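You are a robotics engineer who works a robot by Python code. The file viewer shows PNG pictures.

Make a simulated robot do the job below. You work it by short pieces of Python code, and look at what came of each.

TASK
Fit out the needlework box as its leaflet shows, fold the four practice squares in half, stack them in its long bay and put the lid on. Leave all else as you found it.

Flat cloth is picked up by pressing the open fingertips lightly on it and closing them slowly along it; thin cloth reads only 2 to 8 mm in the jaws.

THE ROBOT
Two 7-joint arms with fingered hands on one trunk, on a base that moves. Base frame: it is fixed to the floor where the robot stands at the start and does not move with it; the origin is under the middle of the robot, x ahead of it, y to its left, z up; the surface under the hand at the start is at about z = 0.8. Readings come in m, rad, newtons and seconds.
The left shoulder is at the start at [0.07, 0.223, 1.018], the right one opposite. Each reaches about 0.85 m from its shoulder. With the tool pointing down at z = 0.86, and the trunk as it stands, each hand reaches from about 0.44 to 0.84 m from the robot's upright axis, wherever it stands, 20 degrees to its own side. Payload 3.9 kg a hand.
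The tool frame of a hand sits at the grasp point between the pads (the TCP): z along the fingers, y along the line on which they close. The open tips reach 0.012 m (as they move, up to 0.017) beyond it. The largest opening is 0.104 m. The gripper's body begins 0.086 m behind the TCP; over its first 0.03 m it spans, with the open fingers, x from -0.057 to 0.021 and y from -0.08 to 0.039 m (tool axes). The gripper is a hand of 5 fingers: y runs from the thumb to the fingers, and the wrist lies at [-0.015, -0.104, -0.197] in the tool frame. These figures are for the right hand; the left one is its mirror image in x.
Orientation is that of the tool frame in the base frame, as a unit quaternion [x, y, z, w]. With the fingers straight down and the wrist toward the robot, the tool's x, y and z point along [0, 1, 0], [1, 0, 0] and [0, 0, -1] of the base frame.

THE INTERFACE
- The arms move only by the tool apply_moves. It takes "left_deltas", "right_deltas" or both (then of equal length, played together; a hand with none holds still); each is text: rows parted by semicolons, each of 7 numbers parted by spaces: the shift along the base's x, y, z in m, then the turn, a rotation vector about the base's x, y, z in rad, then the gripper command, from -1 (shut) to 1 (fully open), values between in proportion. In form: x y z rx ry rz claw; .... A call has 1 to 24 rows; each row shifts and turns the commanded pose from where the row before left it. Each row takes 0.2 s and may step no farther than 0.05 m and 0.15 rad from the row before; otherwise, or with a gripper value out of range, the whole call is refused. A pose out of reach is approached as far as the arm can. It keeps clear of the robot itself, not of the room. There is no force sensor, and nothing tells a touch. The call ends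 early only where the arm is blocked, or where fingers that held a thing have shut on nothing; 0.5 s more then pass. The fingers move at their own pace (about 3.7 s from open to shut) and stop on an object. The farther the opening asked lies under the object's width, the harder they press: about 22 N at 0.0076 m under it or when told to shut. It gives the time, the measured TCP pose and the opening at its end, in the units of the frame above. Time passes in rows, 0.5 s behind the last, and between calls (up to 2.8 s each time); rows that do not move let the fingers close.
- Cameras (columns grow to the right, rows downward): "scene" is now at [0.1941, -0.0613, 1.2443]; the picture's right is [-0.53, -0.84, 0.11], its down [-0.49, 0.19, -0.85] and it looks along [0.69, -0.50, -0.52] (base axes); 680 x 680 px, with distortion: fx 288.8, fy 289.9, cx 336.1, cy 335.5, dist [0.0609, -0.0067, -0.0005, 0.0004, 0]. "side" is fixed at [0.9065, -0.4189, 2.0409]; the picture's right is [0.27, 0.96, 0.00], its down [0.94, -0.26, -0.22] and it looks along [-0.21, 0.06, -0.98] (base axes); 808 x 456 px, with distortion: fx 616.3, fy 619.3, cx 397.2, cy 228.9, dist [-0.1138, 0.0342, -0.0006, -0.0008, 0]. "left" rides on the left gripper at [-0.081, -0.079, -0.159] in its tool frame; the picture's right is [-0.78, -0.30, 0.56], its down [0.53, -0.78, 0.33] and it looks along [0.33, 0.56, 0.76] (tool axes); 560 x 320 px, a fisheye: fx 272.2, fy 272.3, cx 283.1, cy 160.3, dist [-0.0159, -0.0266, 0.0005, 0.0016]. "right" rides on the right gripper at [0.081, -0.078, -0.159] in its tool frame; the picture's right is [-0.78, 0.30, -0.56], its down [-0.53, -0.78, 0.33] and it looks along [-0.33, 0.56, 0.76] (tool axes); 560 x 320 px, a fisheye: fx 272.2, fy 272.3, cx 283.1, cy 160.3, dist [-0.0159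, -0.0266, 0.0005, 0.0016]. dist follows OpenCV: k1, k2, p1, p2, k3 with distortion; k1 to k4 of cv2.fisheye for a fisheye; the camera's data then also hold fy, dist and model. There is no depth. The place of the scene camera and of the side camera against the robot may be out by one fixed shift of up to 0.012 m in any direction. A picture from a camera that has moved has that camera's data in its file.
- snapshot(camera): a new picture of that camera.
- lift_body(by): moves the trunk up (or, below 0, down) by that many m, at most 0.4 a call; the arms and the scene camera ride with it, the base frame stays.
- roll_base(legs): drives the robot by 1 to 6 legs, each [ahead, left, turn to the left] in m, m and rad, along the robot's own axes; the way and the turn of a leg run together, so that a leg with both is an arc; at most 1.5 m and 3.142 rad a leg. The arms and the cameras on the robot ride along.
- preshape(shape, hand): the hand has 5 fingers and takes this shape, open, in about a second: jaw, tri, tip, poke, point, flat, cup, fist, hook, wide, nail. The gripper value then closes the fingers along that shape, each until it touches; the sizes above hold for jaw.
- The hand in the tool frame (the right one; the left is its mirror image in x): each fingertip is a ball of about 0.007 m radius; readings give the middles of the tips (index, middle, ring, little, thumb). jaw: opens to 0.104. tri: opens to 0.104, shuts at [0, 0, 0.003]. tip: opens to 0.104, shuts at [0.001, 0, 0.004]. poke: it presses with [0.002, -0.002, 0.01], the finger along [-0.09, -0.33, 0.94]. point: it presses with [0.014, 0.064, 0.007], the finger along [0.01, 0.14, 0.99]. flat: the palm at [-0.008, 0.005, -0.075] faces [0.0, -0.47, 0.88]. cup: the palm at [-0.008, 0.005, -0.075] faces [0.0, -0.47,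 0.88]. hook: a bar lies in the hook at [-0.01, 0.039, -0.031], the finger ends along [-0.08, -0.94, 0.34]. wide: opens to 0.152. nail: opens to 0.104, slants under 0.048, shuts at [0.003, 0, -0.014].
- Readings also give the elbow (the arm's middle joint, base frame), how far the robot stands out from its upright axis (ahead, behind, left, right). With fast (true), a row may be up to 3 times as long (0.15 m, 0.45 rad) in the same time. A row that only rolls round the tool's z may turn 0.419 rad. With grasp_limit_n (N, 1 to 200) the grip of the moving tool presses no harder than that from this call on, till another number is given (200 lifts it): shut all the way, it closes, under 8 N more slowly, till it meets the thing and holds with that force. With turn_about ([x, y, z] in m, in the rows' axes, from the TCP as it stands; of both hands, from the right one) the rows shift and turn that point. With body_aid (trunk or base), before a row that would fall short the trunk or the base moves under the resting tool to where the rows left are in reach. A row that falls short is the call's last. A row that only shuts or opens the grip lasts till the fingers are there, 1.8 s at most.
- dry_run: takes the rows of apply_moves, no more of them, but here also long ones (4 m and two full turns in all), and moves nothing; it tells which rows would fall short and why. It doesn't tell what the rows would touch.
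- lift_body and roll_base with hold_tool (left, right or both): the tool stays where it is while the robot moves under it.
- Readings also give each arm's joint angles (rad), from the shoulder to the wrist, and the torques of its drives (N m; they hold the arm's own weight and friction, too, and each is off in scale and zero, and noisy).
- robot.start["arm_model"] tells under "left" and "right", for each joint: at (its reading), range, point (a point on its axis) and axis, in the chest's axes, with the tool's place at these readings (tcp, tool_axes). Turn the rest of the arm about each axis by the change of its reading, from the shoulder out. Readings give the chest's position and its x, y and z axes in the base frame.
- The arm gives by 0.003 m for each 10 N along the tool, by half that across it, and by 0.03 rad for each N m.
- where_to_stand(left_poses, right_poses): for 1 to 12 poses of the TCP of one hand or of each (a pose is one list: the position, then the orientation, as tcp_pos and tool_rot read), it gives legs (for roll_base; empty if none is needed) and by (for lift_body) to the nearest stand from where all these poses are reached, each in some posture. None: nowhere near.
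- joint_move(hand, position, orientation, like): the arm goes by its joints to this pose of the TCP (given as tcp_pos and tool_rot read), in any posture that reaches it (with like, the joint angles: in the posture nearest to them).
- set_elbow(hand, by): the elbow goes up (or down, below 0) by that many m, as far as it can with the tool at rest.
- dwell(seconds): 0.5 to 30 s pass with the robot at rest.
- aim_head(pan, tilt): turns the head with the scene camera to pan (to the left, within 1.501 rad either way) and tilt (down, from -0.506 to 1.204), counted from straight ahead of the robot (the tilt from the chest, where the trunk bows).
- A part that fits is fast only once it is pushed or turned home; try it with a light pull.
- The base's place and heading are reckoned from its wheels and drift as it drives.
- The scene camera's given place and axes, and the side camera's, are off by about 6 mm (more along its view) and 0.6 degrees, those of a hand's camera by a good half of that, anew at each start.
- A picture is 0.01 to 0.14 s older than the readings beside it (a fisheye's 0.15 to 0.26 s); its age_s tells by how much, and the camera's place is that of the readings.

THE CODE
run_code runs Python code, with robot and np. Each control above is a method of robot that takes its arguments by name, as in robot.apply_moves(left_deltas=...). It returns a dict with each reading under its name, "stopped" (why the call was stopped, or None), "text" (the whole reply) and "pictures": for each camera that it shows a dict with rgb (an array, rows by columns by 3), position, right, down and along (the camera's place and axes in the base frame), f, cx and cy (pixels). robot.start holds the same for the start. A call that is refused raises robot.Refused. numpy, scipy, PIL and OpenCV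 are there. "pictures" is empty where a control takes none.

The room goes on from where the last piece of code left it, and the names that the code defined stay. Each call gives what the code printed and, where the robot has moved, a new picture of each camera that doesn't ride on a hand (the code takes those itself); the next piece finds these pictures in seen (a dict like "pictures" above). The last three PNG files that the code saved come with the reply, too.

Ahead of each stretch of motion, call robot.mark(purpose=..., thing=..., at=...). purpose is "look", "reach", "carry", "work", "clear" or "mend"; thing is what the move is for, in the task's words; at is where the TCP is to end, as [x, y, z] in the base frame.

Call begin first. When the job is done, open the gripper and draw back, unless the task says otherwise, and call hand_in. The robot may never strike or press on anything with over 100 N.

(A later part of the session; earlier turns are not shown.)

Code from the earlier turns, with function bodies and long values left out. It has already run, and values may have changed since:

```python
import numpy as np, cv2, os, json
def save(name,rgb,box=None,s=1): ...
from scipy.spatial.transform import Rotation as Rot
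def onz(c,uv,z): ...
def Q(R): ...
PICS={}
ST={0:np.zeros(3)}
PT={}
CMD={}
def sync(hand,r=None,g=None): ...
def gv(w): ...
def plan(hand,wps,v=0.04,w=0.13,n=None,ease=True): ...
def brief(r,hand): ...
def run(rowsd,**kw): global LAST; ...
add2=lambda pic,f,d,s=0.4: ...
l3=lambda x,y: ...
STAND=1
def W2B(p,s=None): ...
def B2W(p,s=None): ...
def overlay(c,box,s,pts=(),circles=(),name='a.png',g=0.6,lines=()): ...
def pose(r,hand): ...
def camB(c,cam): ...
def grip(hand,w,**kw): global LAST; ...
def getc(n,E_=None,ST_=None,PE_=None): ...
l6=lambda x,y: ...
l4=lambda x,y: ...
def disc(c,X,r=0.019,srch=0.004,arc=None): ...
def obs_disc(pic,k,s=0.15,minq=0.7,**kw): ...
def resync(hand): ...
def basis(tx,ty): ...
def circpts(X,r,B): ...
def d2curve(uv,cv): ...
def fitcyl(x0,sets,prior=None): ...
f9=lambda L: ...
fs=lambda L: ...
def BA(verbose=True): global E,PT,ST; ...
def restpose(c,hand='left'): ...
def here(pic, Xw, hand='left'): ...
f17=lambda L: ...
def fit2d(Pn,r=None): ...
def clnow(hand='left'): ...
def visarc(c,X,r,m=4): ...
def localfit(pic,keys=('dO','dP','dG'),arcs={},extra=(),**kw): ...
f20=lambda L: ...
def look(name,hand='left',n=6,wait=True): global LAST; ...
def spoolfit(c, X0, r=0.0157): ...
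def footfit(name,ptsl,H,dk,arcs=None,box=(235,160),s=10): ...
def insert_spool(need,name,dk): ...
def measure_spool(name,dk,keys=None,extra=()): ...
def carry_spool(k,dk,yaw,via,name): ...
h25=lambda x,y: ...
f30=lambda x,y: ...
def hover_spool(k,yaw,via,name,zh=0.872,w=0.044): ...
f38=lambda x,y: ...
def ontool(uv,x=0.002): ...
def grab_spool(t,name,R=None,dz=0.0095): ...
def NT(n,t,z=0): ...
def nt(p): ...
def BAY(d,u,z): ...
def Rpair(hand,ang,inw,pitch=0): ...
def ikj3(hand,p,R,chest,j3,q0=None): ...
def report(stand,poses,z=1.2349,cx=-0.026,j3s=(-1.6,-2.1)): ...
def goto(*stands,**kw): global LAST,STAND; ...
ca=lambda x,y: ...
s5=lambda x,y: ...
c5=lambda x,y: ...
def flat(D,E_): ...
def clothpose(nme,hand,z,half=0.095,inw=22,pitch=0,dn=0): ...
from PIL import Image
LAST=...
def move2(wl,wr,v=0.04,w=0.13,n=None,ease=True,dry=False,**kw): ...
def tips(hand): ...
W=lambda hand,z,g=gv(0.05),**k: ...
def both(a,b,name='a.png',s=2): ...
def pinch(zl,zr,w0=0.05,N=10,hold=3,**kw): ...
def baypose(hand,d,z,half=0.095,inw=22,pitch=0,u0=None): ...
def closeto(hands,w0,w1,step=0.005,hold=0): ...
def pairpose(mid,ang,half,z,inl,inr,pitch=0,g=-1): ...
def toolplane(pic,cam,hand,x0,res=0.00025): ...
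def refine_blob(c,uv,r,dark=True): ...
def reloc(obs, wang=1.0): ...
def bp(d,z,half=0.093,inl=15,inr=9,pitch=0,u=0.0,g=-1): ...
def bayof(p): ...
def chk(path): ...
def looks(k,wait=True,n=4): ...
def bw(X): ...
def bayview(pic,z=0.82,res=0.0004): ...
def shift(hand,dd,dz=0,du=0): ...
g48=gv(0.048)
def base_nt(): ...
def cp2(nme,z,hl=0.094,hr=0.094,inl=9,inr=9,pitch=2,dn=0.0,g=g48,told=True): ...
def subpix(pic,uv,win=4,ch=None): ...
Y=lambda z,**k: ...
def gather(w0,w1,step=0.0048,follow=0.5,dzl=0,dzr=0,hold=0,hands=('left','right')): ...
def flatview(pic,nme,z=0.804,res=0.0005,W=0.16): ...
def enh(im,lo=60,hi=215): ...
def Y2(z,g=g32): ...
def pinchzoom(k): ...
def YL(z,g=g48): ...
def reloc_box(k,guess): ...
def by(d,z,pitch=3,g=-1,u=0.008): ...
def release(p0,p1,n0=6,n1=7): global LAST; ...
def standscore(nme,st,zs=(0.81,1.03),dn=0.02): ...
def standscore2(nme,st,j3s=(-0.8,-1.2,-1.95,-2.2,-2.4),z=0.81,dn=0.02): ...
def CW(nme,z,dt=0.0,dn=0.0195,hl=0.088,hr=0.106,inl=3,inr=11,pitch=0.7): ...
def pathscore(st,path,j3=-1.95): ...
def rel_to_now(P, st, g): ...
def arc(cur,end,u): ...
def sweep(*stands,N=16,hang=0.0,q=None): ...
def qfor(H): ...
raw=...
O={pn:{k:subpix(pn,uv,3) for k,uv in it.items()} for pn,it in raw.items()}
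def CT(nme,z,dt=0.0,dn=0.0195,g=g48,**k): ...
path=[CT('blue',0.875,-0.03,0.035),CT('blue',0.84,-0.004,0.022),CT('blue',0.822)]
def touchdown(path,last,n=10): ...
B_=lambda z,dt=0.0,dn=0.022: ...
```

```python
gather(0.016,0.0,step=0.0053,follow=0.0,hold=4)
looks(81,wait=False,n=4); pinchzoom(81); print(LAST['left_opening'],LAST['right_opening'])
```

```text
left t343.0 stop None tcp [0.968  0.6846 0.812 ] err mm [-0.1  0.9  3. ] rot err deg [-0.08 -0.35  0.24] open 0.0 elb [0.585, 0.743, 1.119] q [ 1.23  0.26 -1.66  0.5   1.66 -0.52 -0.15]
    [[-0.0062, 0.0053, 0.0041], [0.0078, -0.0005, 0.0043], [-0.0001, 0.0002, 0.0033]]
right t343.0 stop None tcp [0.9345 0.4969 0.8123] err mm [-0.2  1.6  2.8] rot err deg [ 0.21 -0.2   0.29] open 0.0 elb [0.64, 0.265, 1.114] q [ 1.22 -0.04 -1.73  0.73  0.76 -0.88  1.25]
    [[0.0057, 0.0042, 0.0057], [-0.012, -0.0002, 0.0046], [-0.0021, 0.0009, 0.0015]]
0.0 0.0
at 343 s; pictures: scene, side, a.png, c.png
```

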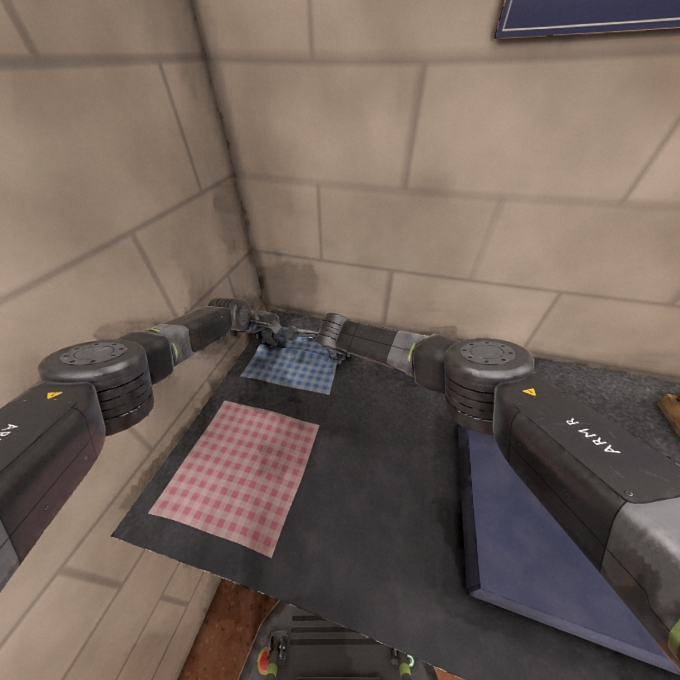

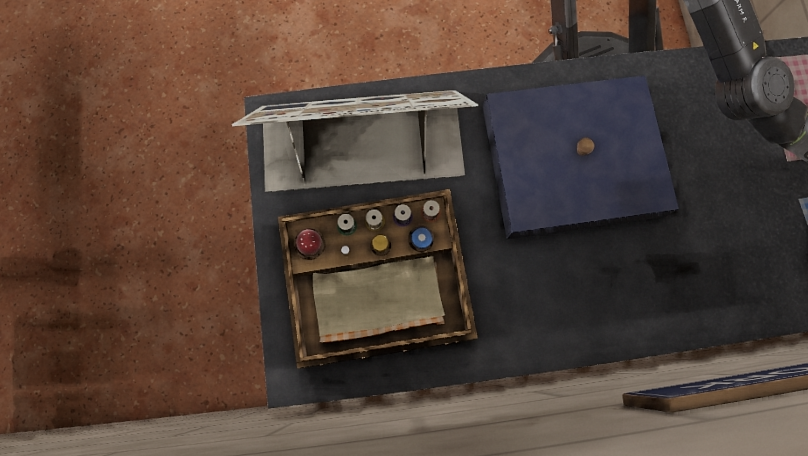

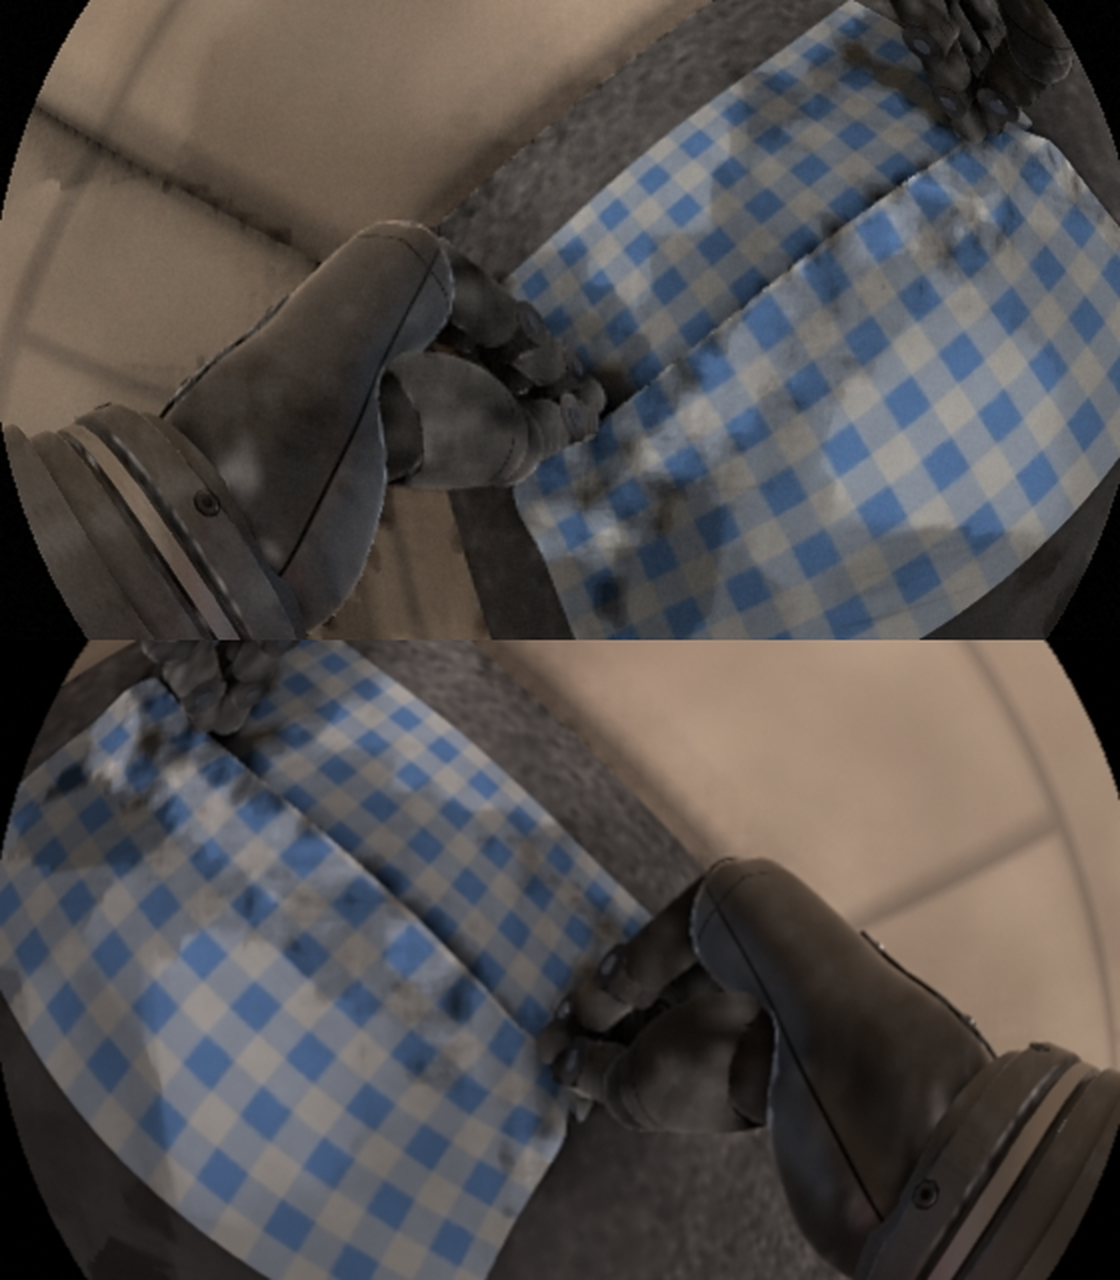

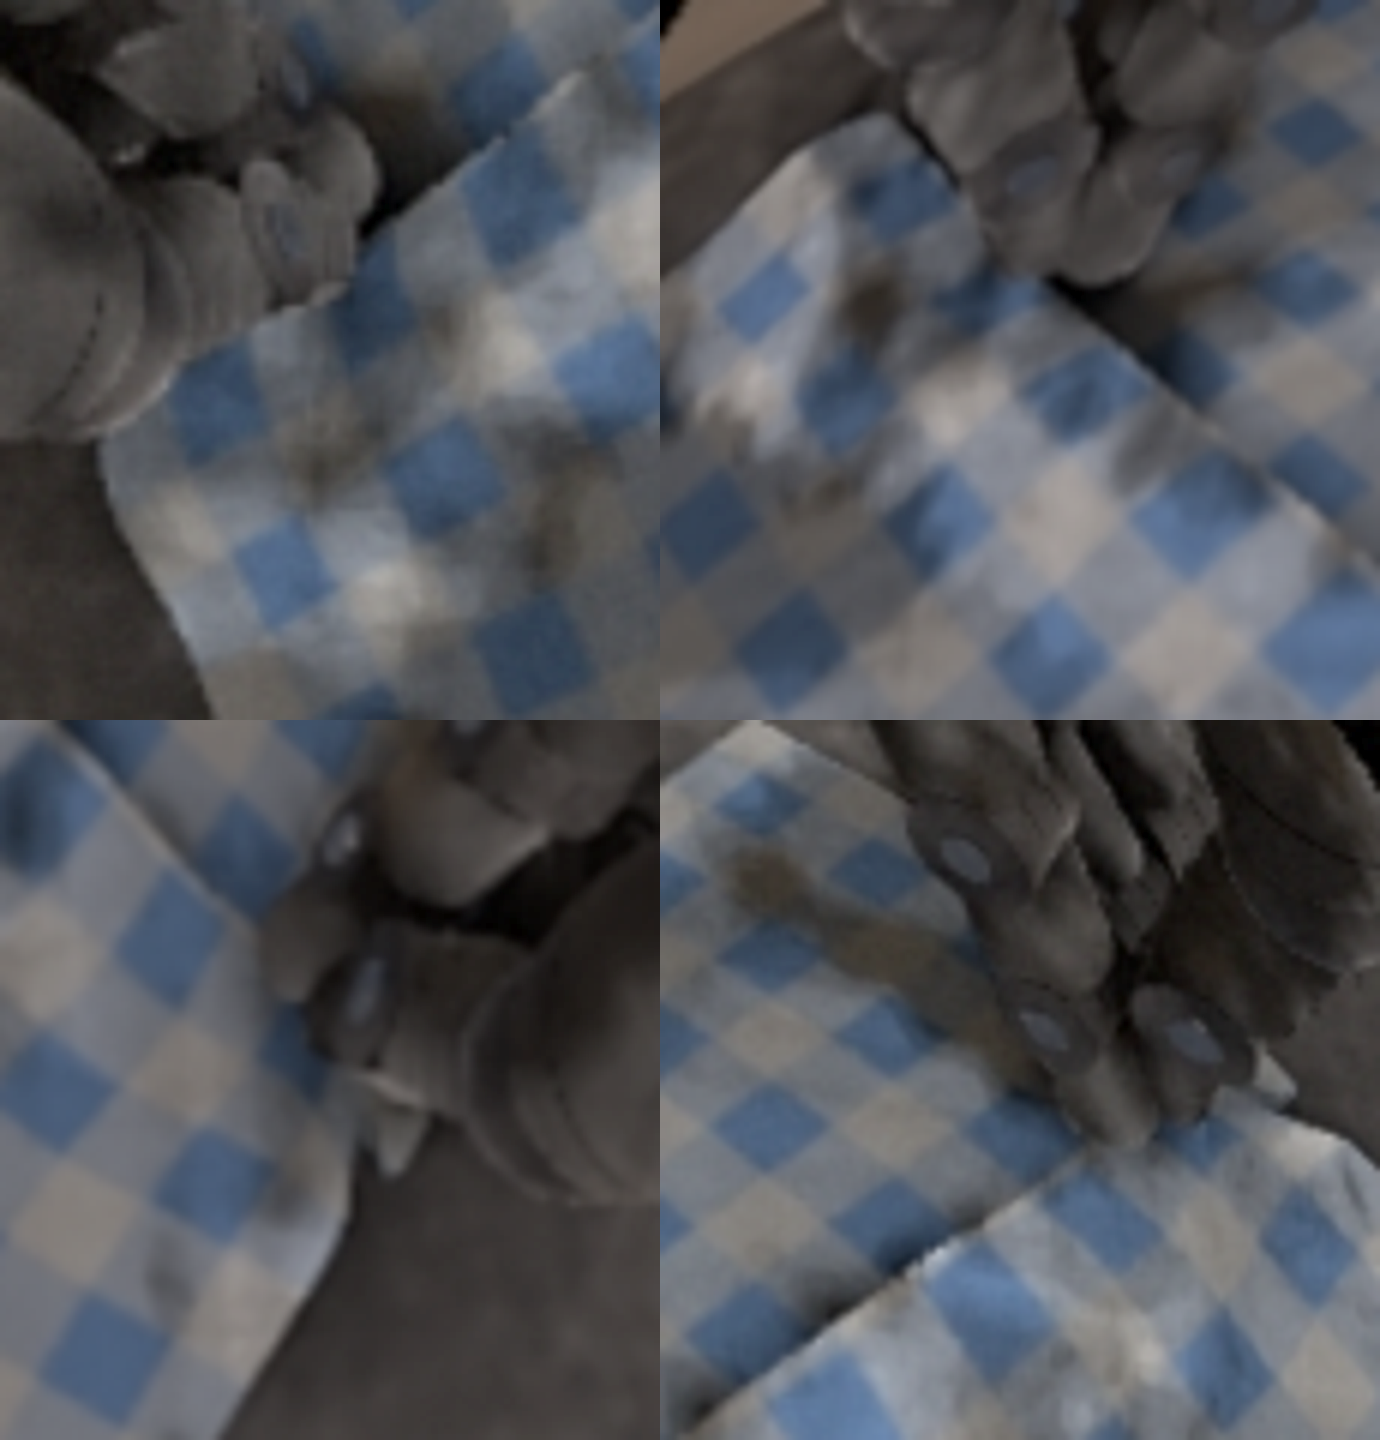

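```python
robot.mark(purpose='mend',thing='blue practice square',at=[float(x) for x in CT('blue',0.81,0,0.024)[0][0]])
g38=gv(0.038)
B2=lambda z,g=g38: CT('blue',z,0,0.0245,g=g,hl=0.092,hr=0.099,inl=4,inr=11,pitch=0.9)
rows={}
for i,hand in enumerate(('left','right')):
    up=CMD[hand][0]+[0,0,0.016]; r,e=plan(hand,[(up,None,-1),B2(0.829)[i]],n=4); r[:2,6]=-1; r[2:,6]=g38
    rows[hand]=np.vstack([r,np.tile([0,0,0,0,0,0,g38],(5,1)),[[0,0,v,0,0,0,g38] for v in(-0.007,-0.006,-0.004,-0.0025)]]); CMD[hand]=list(B2(0.8095)[i])
ok=run(rows); brief(LAST,'left'); brief(LAST,'right')
if not ok: sync('left'); sync('right')
looks(82,wait=False,n=4); pinchzoom(82)
Image.fromarray(np.hstack([flatview(p+'82','blue') for p in 'LRC'])).save('b.png')
```

```text
left t346.2 stop None tcp [0.9613 0.6923 0.8118] err mm [0.2 0.7 2.3] rot err deg [-0.01  0.17  0.09] open 0.038 elb [0.581, 0.756, 1.123] q [ 1.24  0.3  -1.7   0.56  1.7  -0.52 -0.15]
right t346.2 stop None tcp [0.9279 0.5042 0.8124] err mm [-0.   0.7  2.9] rot err deg [-0.    0.08  0.29] open 0.0368 elb [0.637, 0.267, 1.107] q [ 1.19 -0.04 -1.65  0.74  0.69 -0.92  1.24]
at 346 s; pictures: scene, side, a.png, c.png, b.png
```

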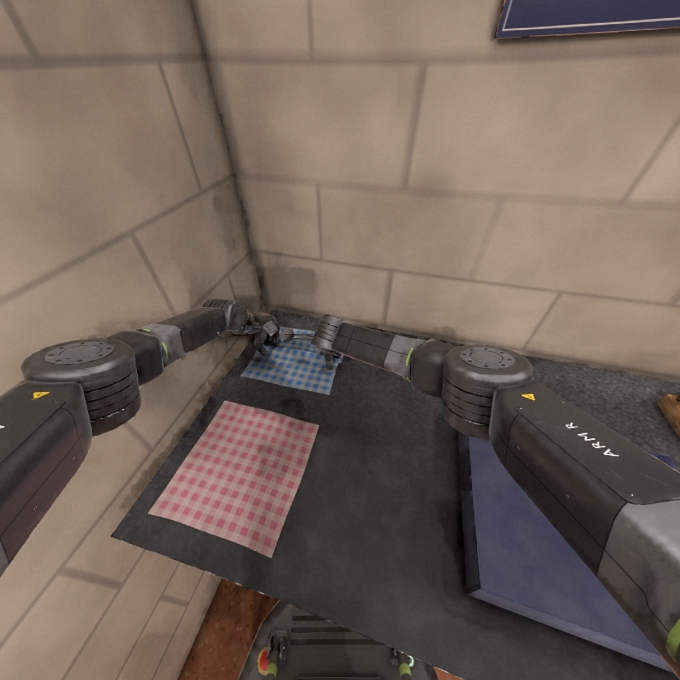

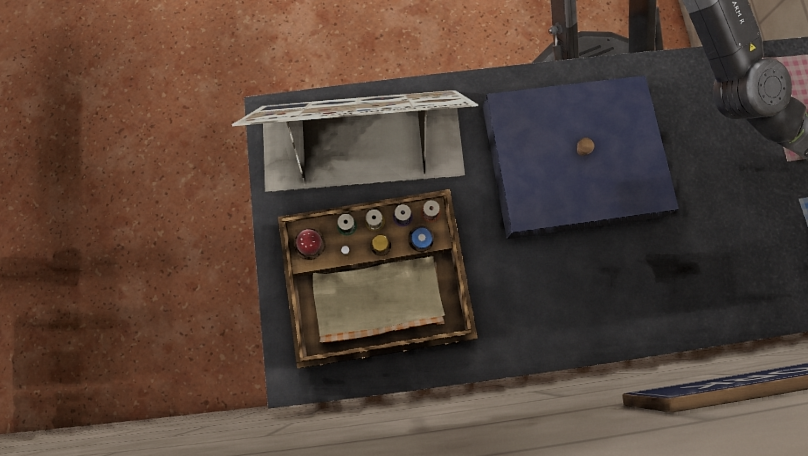

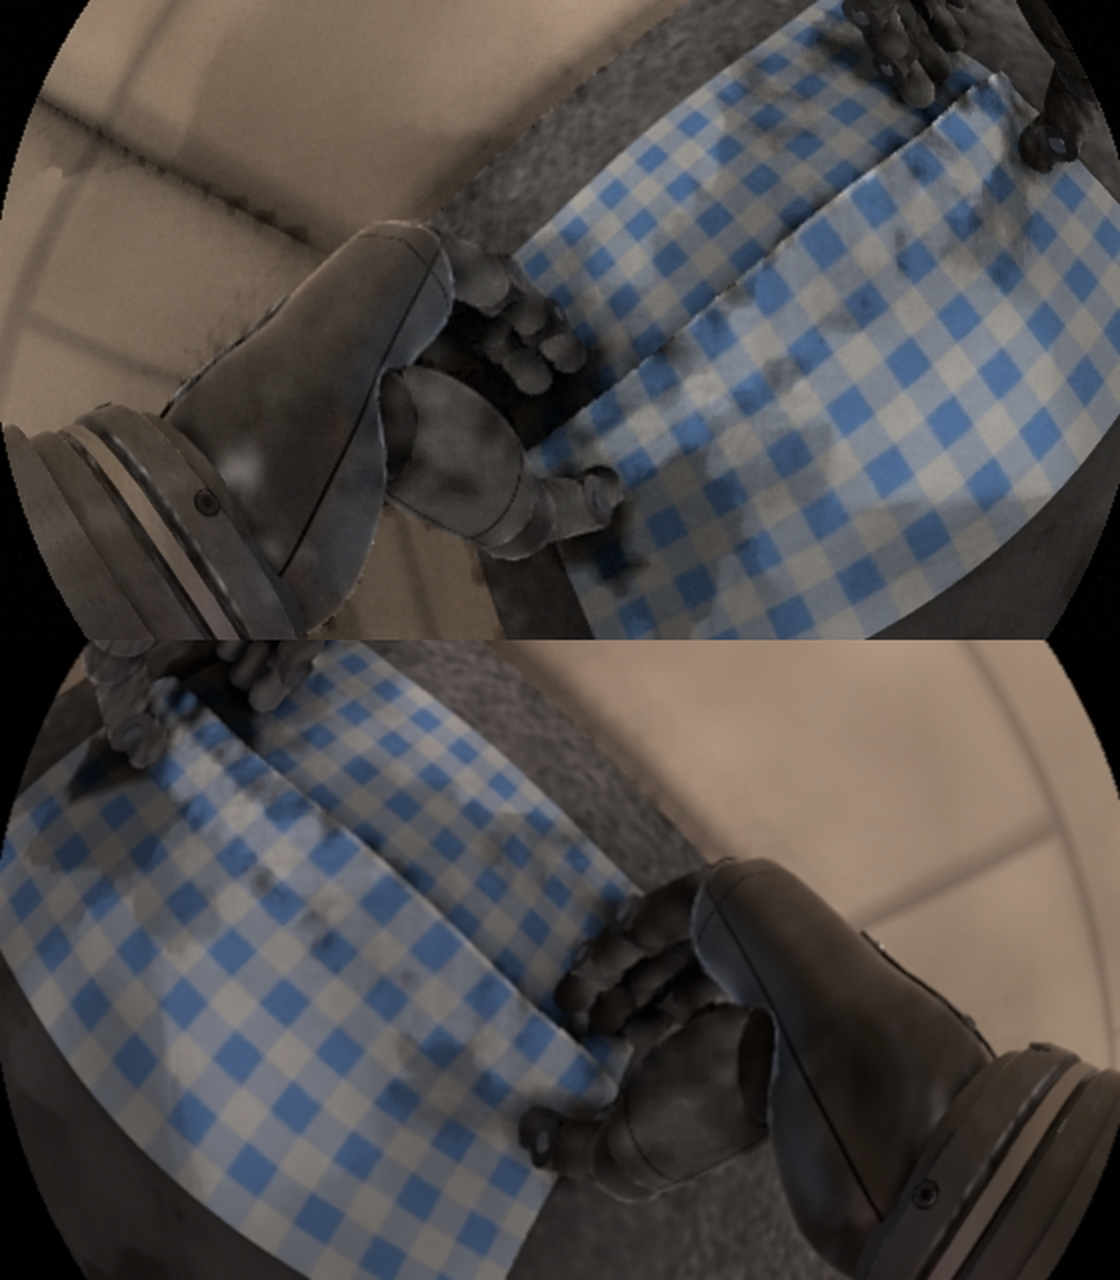

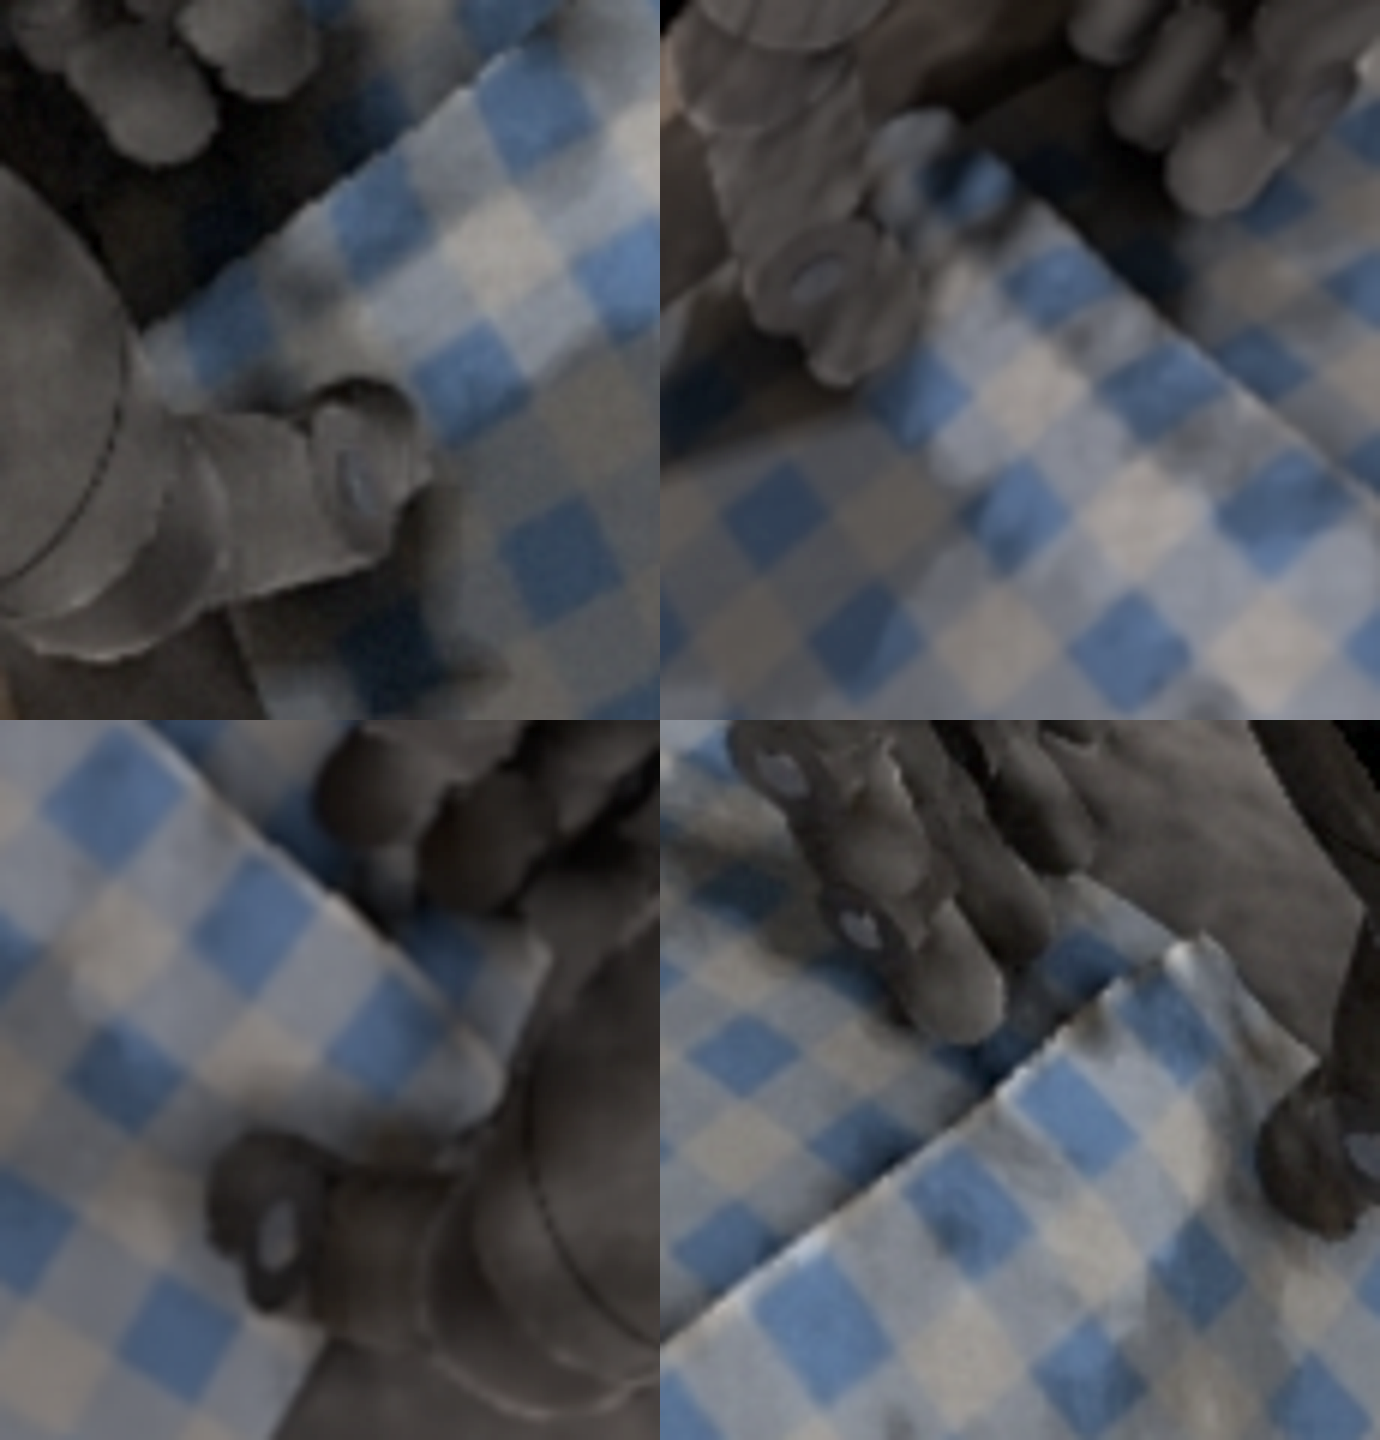

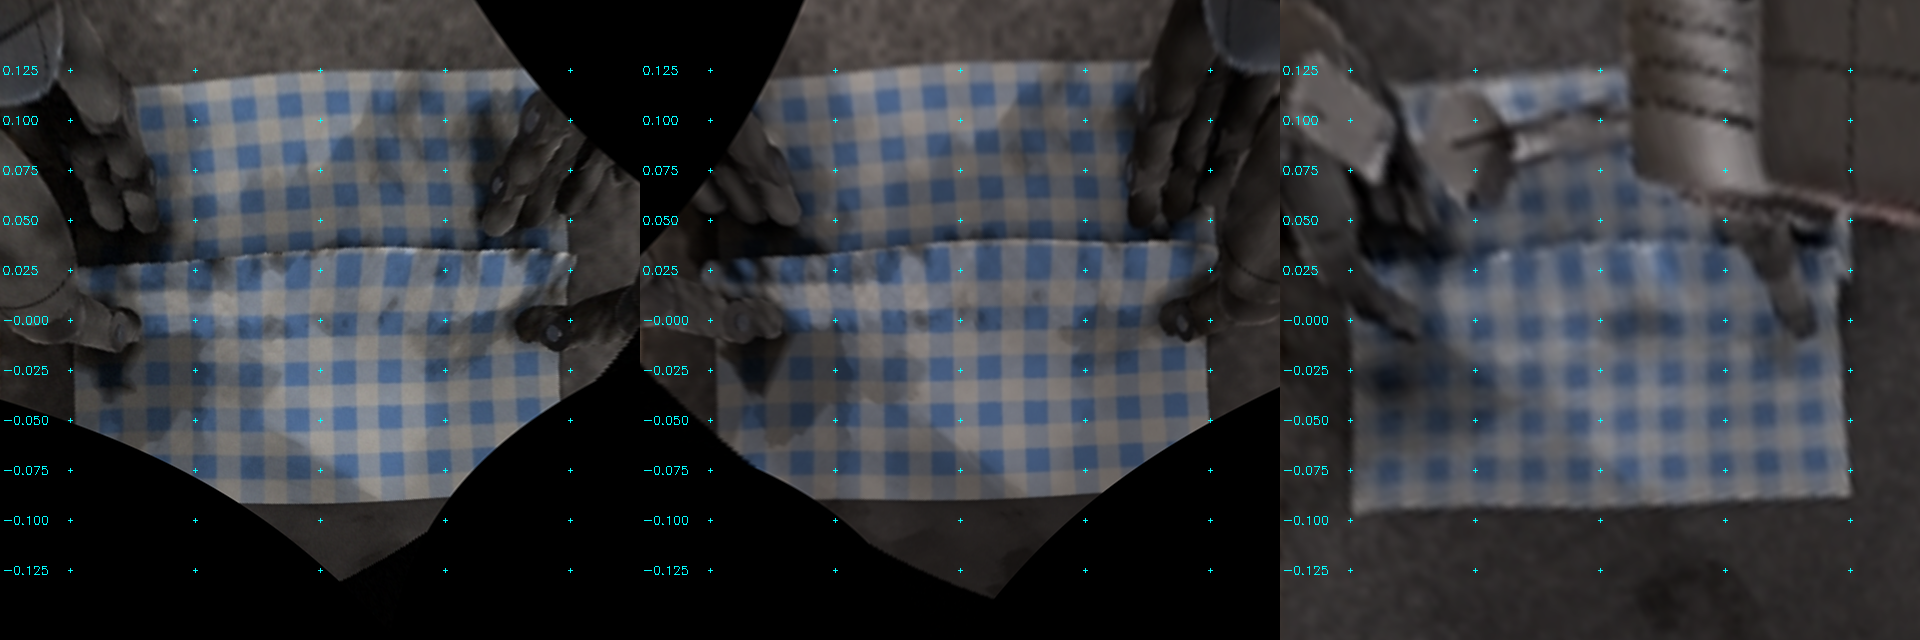

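```python
gather(0.038,0.0,step=0.0048,follow=-0.25,hold=4)
looks(83,wait=False,n=4); pinchzoom(83); print(LAST['left_opening'],LAST['right_opening'],np.round(nt(B2W(LAST['left_elbow'])),3))
```

```text
left t349.2 stop None tcp [0.952  0.6936 0.8111] err mm [ 0.2 -0.3  1.6] rot err deg [ 0.04 -0.08  0.09] open 0.0032 elb [0.575, 0.774, 1.128] q [ 1.25  0.36 -1.75  0.67  1.63 -0.48 -0.04]
    [[-0.0055, 0.0063, 0.0029], [0.0129, 0.0006, 0.003], [-0.0011, -0.0089, 0.0018]]
right t349.2 stop None tcp [0.9196 0.5032 0.8122] err mm [ 1.2 -0.2  2.7] rot err deg [ 0.08 -0.17  0.12] open 0.0056 elb [0.638, 0.257, 1.106] q [ 1.19 -0.01 -1.66  0.82  0.65 -0.96  1.29]
    [[0.008, 0.0127, 0.004], [-0.0105, 0.0078, 0.0034], [0.0021, -0.0002, -0.001]]
0.0032 0.0056 [0.441 0.858 1.128]
at 349 s; pictures: scene, side, a.png, c.png
```

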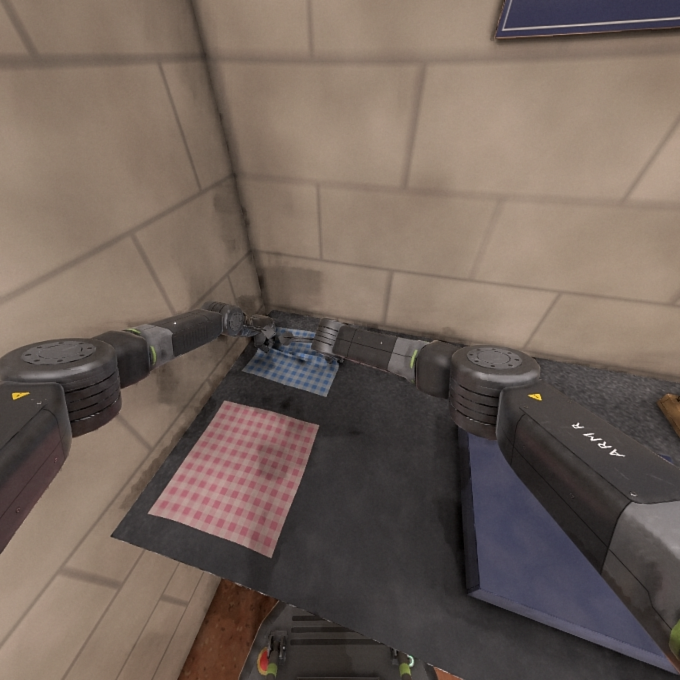

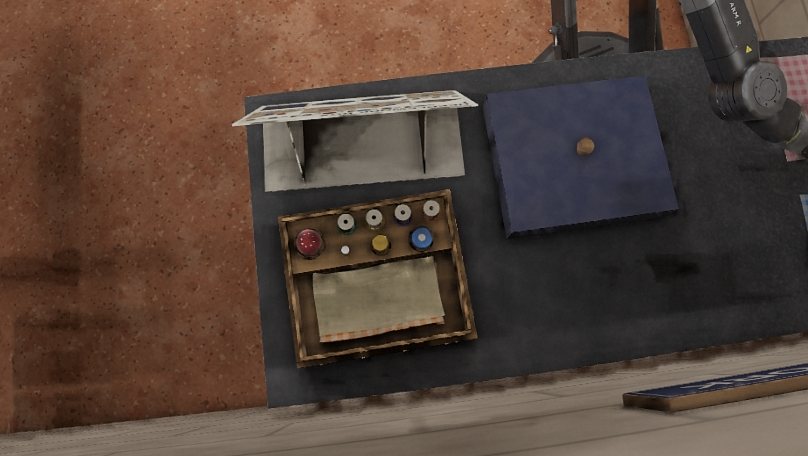

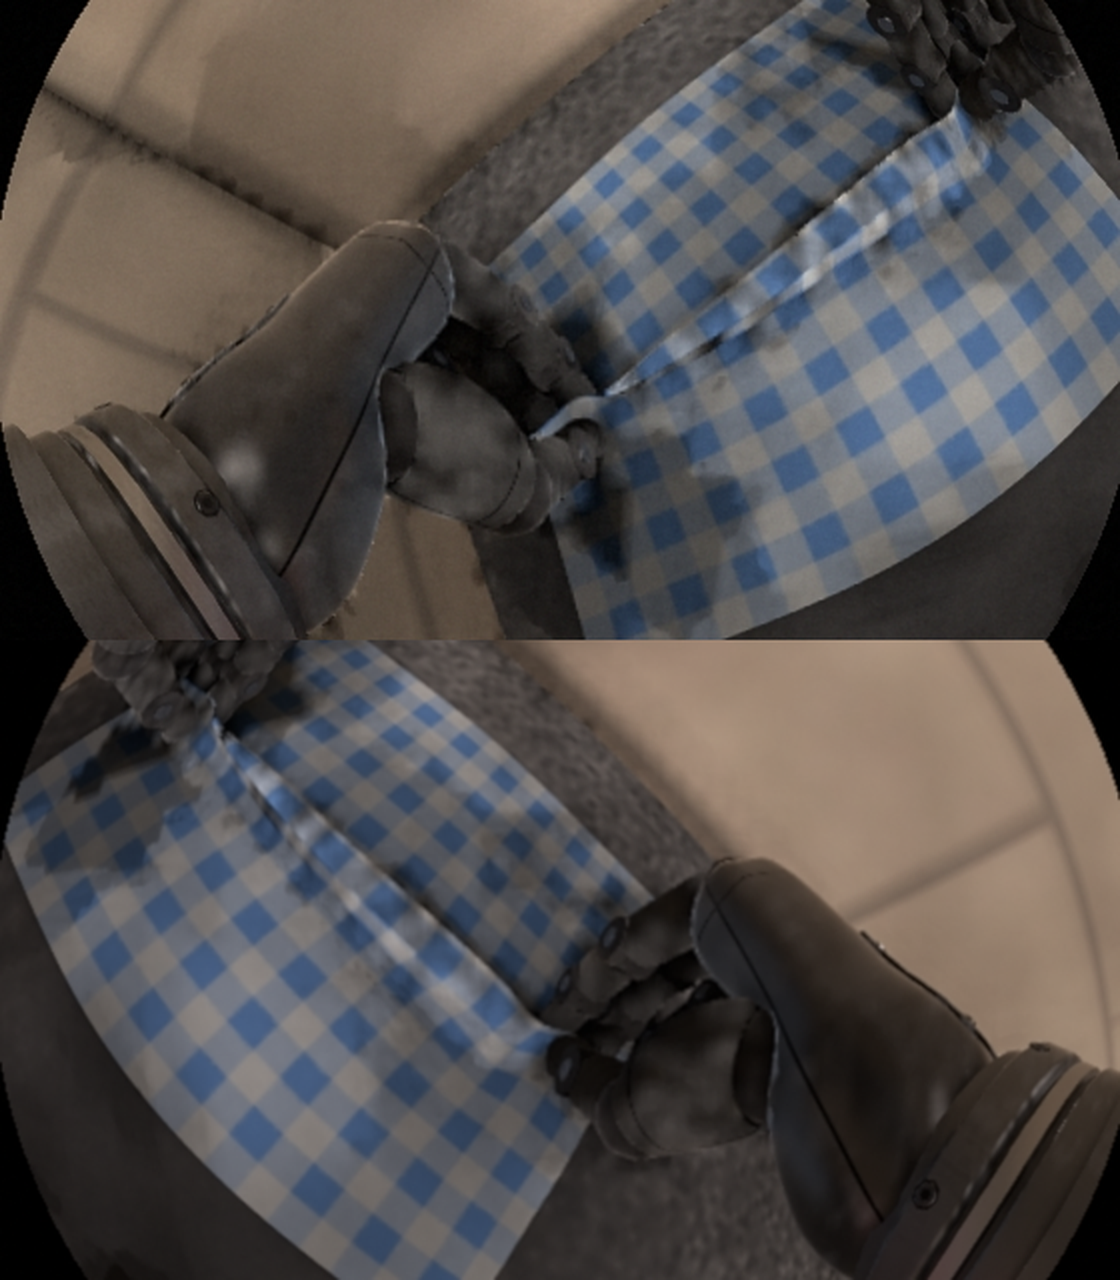

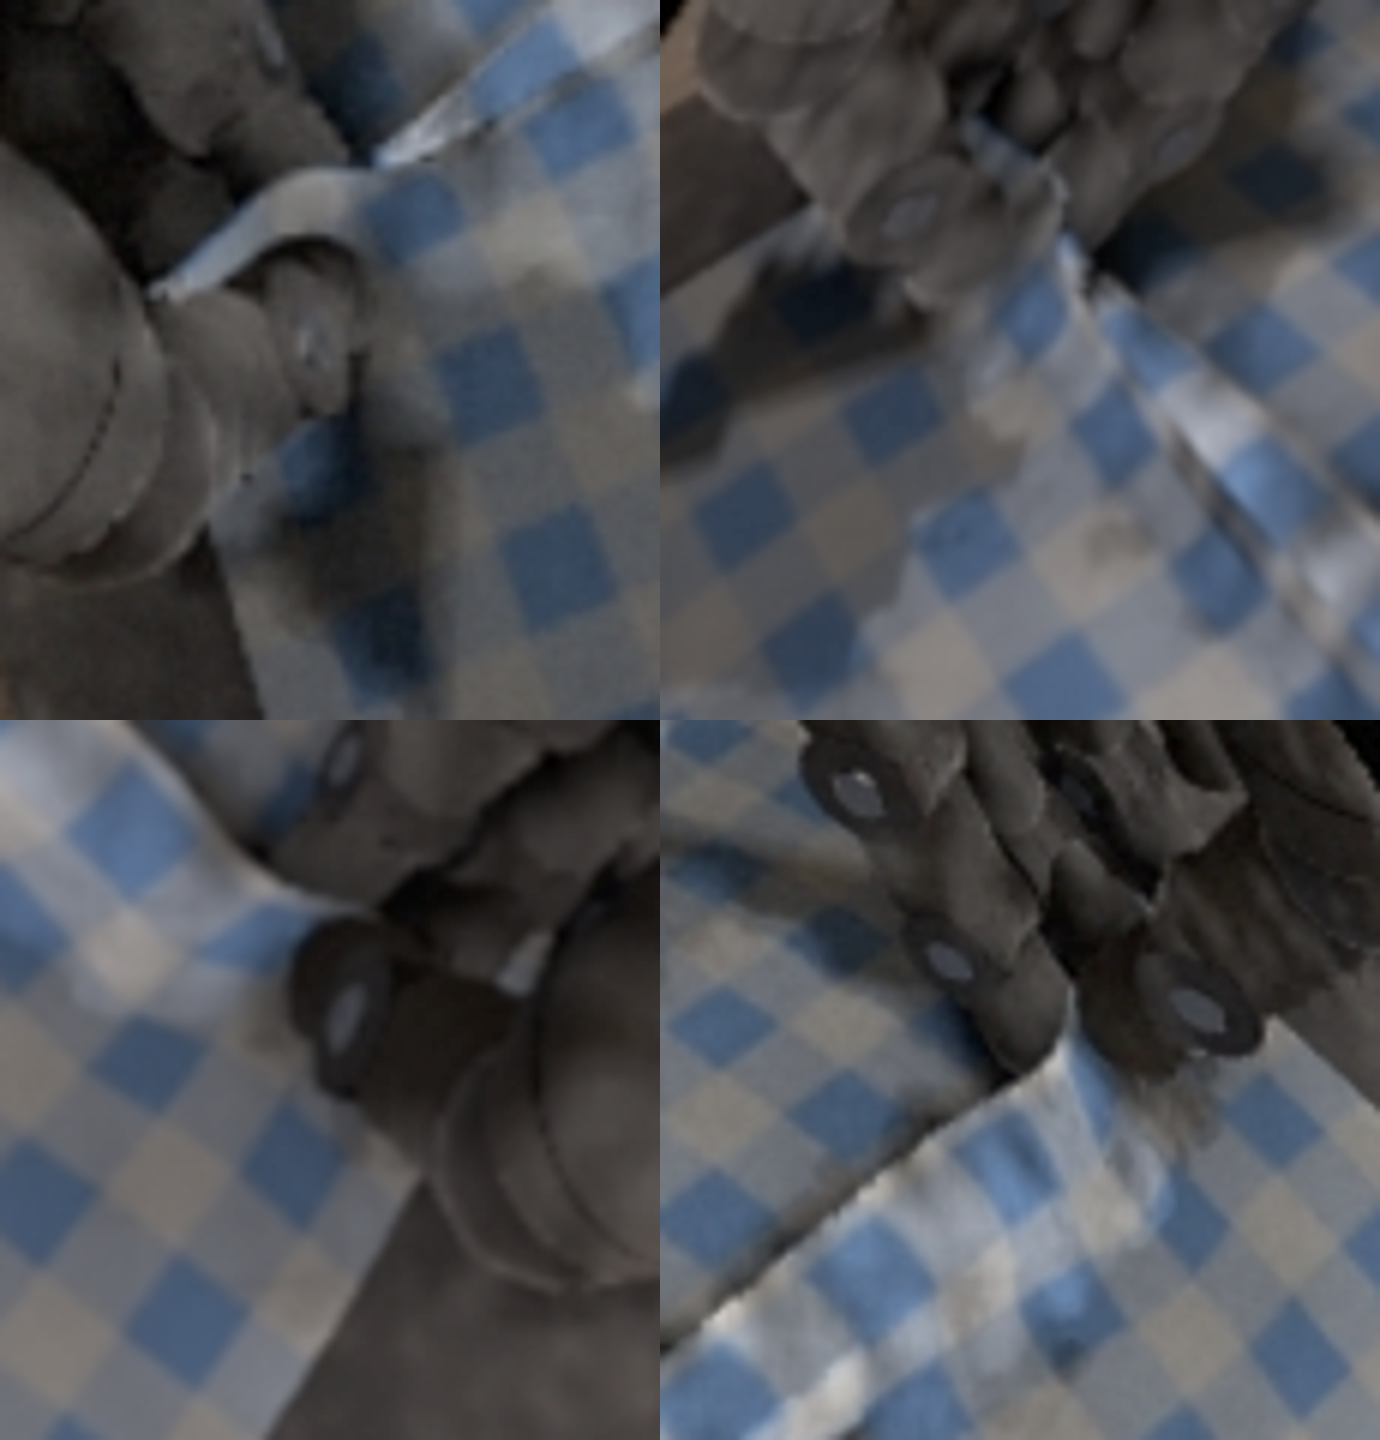

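```python
sync('left'); sync('right'); CMD['left'][2]=-1; CMD['right'][2]=-1
def pairnow():
    pl=CMD['left'][0].copy(); pr=CMD['right'][0].copy(); dv=(pl-pr); dv[2]=0; return (pl+pr)/2,np.degrees(np.arctan2(-dv[0],dv[1])),np.linalg.norm(dv)/2
mid,ang,hf=pairnow(); print(mid,ang,hf)
def off(dn,dt): return W2B(NT(dn,dt))-W2B(NT(0,0))
robot.mark(purpose='work',thing='blue practice square',at=[float(x) for x in (CMD['left'][0]+off(0.035,-0.14))[:2]]+[1.01])
path=[pairpose(mid+off(0.006,-0.003),ang,hf,0.835,4,11,0.9),pairpose(mid+off(0.03,-0.045),ang,hf,0.91,4,11,0.5),pairpose(mid+off(0.035,-0.14),ang,hf,1.01,4,11,0)]
Zs=Rot.from_euler('z',ST[STAND][2]).as_matrix(); pathscore(tuple(base_nt()),[[(B2W(p),Zs@R) for p,R,g in P] for P in path],j3=-1.8)
move2([P[0] for P in path],[P[1] for P in path],v=0.018); print(np.round(nt(B2W(LAST['left_elbow'])),3))
looks(84,n=6); save('b.png',PICS['C84']['c']['rgb'],(270,270,415,365),9)
```

```text
[0.9358 0.5984 0.8116] -9.657404121905532 0.09656852489294843
(np.float64(0.23026155935675807), np.float64(0.46894833810275577), np.float64(7.448666452565149))  | z0.83 elb 0.863 dL 0.605 dR 0.588 j2R 0.02 | z0.91 elb 0.854 dL 0.597 dR 0.561 j2R 0.18 | z1.01 elb 0.831 dL 0.577 dR 0.505 j2R 0.49
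left t353.1 stop None tcp [0.9635 0.5493 1.0088] err mm [-0.1 -0.5 -1.2] rot err deg [-0.16  0.02  0.01] open 0.0 elb [0.605, 0.741, 1.252] q [ 1.66  0.25 -1.85  0.99  1.49 -0.81  0.5 ]
right t353.1 stop None tcp [0.9304 0.3596 1.0077] err mm [-0.8  0.2 -2.3] rot err deg [-0.    0.16 -0.05] open 0.0024 elb [0.65, 0.095, 1.205] q [ 1.49  0.5  -1.52  1.42  0.92 -1.24  1.1 ]
[0.476 0.831 1.252]
at 354 s; pictures: scene, side, a.png, b.png
```

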